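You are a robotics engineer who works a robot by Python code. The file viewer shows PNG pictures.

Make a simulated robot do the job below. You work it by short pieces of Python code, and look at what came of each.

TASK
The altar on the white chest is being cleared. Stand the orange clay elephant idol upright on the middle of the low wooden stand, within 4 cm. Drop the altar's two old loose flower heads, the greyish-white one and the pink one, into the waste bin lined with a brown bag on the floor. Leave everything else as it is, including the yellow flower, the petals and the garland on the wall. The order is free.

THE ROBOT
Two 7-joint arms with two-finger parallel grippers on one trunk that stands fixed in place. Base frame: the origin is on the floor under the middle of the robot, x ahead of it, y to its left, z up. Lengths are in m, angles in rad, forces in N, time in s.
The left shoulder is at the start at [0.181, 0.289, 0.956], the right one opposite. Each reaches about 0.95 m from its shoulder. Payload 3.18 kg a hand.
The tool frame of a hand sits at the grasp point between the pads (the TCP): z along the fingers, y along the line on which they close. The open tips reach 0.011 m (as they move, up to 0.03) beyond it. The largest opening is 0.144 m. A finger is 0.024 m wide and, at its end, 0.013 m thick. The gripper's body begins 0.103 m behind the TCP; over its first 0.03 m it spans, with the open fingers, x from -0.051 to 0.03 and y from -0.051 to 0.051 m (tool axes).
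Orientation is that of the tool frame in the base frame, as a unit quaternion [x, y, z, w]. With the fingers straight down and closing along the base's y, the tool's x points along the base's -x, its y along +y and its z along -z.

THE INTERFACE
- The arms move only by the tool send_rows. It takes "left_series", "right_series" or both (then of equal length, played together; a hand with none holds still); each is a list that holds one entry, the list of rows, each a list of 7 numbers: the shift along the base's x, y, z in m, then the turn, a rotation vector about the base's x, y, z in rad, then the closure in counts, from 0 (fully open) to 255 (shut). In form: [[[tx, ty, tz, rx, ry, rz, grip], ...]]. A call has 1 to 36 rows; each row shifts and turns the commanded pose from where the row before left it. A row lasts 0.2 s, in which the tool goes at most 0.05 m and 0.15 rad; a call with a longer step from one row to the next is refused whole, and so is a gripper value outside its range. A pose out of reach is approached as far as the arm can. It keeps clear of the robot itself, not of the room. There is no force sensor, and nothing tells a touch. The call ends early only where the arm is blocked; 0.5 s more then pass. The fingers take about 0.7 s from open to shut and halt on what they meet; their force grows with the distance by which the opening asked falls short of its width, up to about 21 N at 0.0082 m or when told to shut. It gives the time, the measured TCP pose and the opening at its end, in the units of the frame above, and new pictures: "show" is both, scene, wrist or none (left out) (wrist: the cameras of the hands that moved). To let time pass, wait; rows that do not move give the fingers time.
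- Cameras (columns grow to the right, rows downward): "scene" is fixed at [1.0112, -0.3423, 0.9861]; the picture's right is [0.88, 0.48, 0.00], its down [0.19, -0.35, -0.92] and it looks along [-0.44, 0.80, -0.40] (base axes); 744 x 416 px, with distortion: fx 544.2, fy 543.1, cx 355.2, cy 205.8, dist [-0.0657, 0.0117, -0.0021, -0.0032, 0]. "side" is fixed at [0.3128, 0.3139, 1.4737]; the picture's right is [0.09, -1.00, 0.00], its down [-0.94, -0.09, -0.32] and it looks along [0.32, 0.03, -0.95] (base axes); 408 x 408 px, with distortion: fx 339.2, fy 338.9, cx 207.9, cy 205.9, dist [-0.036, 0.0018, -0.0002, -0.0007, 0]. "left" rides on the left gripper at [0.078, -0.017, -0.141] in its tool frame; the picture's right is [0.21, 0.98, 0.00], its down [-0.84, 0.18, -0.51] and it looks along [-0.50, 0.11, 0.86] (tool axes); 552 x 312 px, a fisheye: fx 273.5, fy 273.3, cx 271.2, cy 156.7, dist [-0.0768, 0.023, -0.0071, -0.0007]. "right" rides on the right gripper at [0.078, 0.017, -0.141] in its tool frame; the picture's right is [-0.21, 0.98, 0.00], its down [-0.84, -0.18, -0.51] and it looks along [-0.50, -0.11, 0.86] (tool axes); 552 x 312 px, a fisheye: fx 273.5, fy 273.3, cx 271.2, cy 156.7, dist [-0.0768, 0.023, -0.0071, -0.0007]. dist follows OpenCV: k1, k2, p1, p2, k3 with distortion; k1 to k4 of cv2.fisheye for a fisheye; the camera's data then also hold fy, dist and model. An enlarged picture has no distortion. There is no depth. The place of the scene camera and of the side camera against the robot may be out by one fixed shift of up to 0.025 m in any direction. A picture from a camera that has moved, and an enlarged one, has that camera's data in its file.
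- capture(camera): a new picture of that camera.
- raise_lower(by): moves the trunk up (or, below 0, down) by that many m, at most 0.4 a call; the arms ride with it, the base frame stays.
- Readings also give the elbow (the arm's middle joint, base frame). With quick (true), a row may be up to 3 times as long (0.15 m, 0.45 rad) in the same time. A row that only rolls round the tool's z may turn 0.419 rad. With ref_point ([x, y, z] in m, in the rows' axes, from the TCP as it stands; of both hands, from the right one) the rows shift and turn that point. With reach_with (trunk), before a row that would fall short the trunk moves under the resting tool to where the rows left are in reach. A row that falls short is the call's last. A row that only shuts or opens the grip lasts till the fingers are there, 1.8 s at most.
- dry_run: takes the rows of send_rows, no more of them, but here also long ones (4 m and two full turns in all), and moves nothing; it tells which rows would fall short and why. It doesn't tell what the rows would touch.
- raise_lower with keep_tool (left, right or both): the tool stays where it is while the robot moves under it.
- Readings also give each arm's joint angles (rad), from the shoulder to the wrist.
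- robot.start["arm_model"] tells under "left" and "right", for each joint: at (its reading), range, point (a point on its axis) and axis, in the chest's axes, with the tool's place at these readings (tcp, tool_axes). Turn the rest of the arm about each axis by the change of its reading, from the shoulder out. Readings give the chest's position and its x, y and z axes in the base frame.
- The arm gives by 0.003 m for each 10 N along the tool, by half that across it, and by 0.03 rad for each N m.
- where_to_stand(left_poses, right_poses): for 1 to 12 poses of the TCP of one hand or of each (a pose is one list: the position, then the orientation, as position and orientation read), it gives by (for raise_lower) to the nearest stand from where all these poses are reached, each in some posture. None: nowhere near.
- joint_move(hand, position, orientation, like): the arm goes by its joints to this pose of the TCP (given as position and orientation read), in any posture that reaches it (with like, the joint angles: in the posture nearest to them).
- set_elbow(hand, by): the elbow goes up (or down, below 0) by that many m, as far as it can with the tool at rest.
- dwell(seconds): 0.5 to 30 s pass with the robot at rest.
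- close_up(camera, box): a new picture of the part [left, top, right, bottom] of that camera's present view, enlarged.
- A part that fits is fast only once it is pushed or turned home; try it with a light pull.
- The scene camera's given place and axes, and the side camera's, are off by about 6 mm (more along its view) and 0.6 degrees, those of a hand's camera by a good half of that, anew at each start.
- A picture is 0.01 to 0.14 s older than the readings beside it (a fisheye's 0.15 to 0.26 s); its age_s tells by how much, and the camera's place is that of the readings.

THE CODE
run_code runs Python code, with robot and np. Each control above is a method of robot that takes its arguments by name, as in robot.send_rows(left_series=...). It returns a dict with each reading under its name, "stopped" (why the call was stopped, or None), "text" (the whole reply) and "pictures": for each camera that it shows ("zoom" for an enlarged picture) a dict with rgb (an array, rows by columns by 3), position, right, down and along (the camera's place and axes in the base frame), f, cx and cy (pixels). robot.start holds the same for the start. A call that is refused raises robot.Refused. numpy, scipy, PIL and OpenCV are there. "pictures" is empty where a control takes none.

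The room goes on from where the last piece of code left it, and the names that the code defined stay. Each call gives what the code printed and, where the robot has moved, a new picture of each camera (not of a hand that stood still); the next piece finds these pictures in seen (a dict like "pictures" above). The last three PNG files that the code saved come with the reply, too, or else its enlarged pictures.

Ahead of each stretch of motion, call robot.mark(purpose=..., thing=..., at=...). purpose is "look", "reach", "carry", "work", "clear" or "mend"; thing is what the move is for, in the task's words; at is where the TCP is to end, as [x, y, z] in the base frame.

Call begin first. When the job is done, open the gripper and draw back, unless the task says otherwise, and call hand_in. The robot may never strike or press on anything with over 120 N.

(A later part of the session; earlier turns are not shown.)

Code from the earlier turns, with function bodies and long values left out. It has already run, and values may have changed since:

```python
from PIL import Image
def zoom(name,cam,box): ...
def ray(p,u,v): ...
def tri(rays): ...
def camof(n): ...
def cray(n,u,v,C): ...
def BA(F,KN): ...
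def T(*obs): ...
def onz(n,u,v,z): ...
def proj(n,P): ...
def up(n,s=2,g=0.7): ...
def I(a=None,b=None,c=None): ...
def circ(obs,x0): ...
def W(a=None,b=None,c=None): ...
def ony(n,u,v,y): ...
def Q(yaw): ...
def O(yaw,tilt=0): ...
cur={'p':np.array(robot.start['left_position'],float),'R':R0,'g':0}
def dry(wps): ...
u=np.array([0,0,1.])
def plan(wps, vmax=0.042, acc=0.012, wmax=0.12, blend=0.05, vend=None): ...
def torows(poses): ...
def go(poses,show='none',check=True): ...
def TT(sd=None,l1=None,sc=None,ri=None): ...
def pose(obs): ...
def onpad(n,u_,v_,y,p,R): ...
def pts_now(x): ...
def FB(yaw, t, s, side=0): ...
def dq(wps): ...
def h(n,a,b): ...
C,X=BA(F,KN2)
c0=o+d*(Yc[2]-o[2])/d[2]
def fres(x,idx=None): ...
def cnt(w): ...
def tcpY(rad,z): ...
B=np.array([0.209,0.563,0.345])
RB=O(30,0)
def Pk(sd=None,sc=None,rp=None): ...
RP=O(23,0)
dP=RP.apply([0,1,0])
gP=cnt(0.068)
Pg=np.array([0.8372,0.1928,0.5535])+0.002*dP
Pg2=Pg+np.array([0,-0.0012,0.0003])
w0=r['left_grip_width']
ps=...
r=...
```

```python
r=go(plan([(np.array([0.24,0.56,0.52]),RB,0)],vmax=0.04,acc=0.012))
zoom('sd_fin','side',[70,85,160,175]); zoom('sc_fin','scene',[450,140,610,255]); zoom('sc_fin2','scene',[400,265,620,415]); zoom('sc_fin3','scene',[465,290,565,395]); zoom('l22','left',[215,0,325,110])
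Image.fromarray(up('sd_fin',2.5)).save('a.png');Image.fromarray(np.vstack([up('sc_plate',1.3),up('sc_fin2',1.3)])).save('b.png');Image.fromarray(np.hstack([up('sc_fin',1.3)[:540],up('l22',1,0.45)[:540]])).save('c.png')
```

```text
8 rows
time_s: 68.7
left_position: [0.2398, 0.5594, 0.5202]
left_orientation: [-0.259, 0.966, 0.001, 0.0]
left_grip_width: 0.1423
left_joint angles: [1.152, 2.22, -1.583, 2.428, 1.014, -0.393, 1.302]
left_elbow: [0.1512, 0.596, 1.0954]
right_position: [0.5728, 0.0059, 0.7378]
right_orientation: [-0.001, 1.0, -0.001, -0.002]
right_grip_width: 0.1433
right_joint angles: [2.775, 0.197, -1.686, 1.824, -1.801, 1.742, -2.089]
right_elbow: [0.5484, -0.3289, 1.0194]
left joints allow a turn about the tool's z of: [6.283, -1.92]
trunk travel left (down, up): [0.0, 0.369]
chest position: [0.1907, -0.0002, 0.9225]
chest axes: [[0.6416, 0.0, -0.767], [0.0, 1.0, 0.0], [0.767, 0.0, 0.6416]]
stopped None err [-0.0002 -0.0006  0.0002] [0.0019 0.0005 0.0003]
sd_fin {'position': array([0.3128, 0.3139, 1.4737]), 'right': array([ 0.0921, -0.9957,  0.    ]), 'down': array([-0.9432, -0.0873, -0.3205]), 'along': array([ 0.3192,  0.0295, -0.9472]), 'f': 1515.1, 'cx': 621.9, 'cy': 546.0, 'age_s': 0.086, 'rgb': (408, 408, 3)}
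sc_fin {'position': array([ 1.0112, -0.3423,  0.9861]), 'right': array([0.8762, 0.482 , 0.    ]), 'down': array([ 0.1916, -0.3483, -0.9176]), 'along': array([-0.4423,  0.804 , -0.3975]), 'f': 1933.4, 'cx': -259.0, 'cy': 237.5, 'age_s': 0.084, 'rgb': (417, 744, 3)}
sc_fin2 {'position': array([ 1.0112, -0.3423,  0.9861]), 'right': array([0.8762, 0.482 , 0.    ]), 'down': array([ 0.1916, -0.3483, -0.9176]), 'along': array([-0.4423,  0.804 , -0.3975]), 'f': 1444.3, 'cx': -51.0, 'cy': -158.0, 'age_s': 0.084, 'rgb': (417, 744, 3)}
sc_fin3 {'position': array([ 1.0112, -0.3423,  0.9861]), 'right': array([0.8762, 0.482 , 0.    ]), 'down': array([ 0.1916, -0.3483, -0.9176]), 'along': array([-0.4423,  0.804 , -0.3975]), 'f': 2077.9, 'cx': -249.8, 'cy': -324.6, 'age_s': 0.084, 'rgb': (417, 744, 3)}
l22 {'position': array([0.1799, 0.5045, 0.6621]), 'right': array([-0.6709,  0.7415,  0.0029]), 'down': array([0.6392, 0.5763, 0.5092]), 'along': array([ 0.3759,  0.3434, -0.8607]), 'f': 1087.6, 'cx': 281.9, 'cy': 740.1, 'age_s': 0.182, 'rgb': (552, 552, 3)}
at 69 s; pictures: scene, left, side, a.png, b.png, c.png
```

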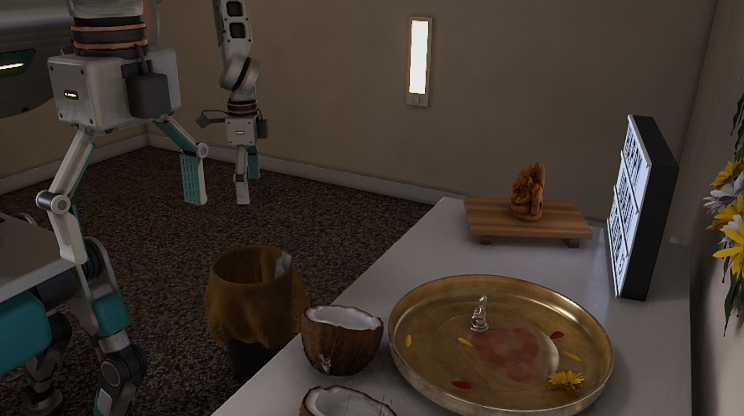

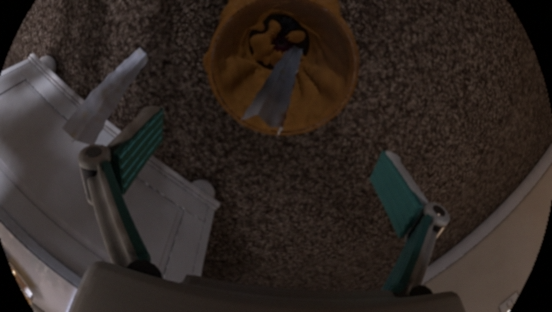

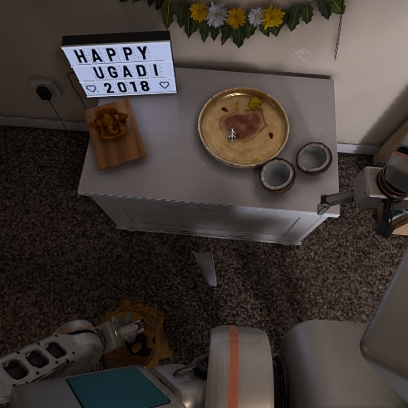

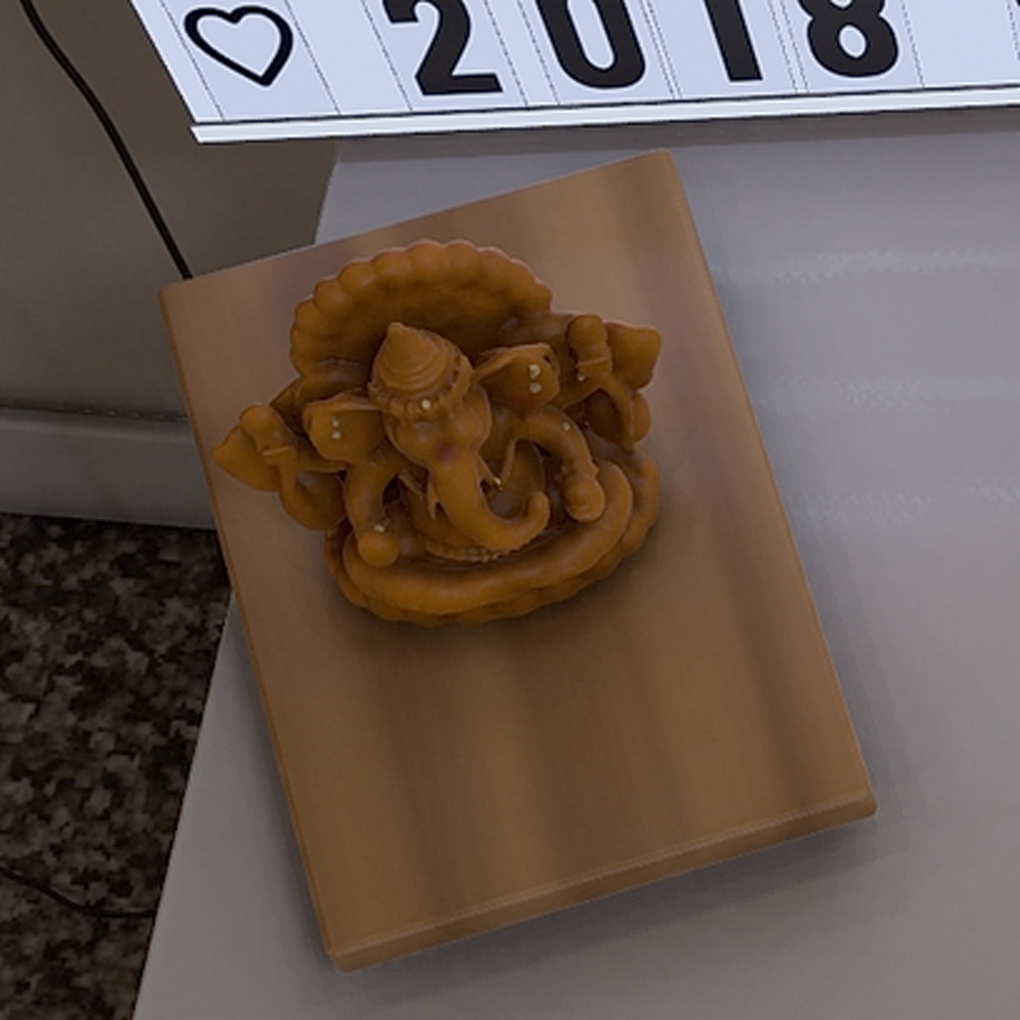

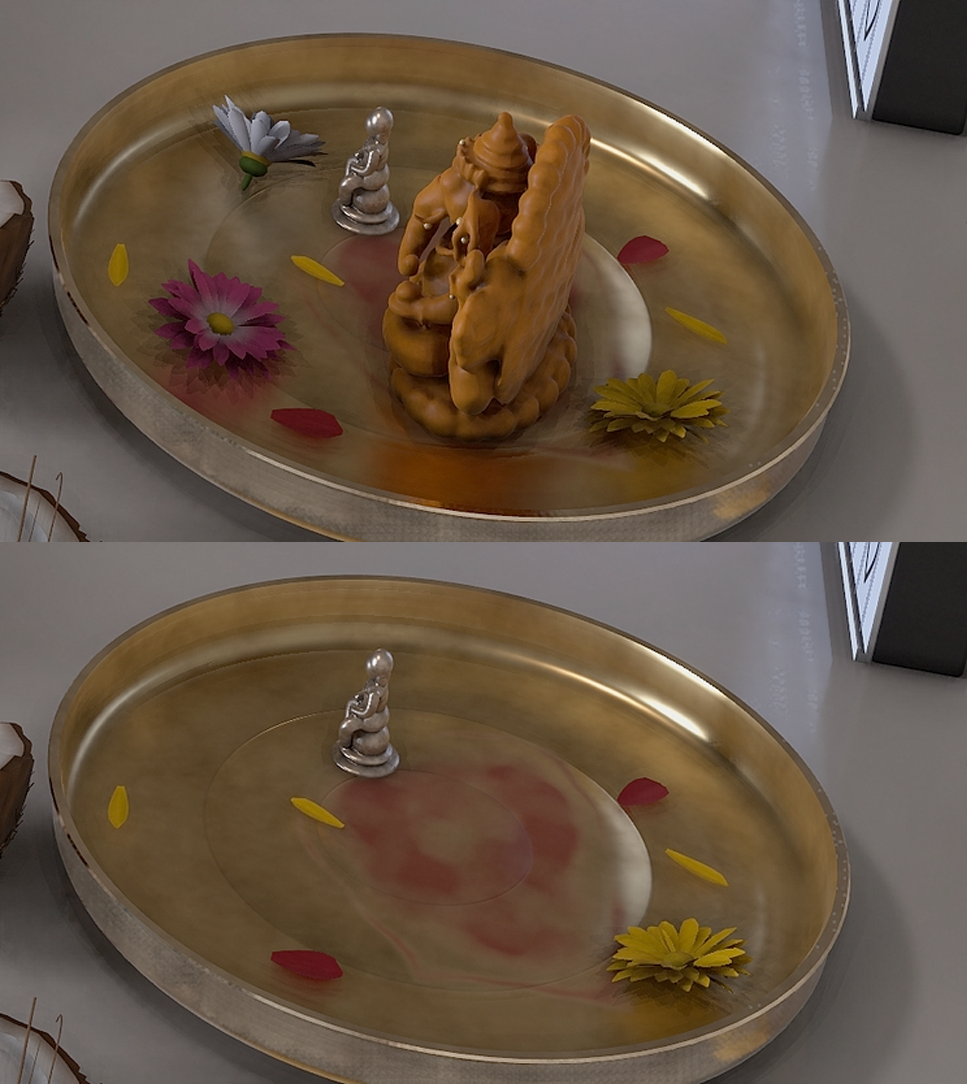

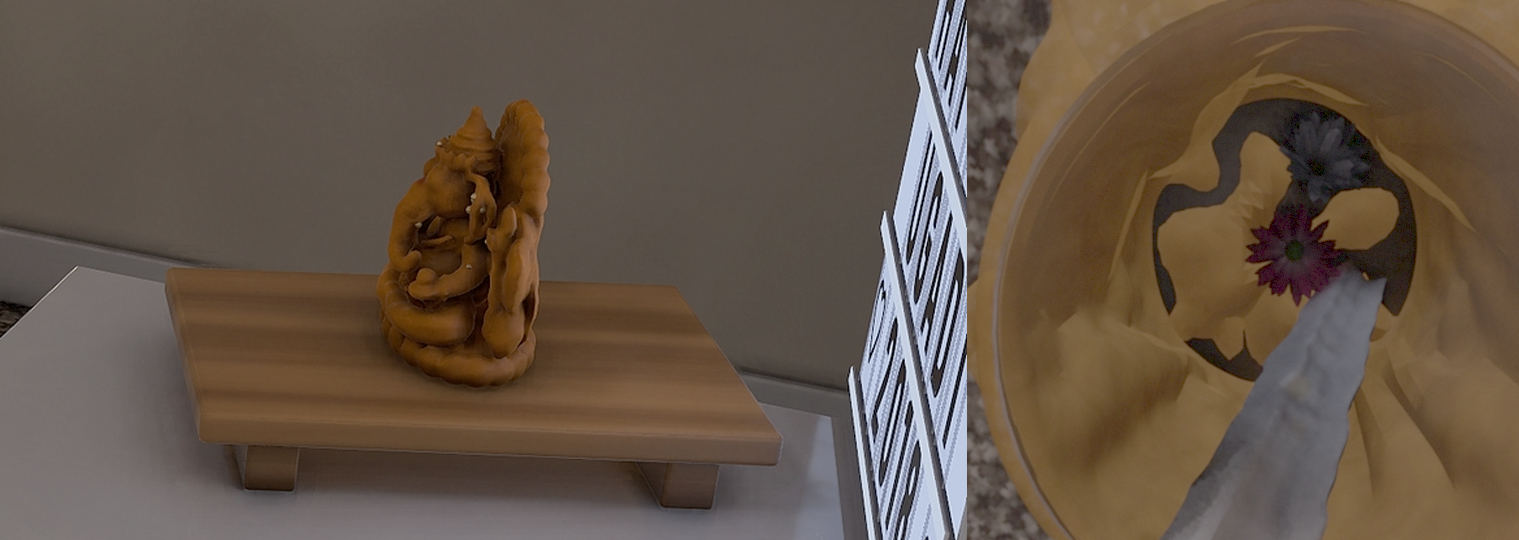

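```python
tip,e=T(('sd_fin',396/2.5,326/2.5),('sc_fin',477/1.3,108/1.3))
cs=np.mean([onz('sd_fin',a/2.5,b/2.5,0.5445) for a,b in [(160,290),(668,149),(874,793),(330,955)]],axis=0)
print('crown tip',tip,e,'stand middle',cs,'offset',np.hypot(*(tip-cs)[:2]),'height',tip[2]-cs[2])
print('yellow before',c0,'now',onz('sc_fin2',677/1.3,(959-542)/1.3,0.5316))
```

```text
crown tip [0.8315 0.6556 0.6479] [0.0007 0.0007] stand middle [0.8348 0.6554 0.5445] offset 0.0032784333148624784 height 0.10340000000000005
yellow before [0.9819 0.2237 0.5316] now [0.9886 0.2233 0.5316]
at 69 s; pictures: none, as the robot has not moved
```

Request:
hand_in()

```text
Handed in.
```

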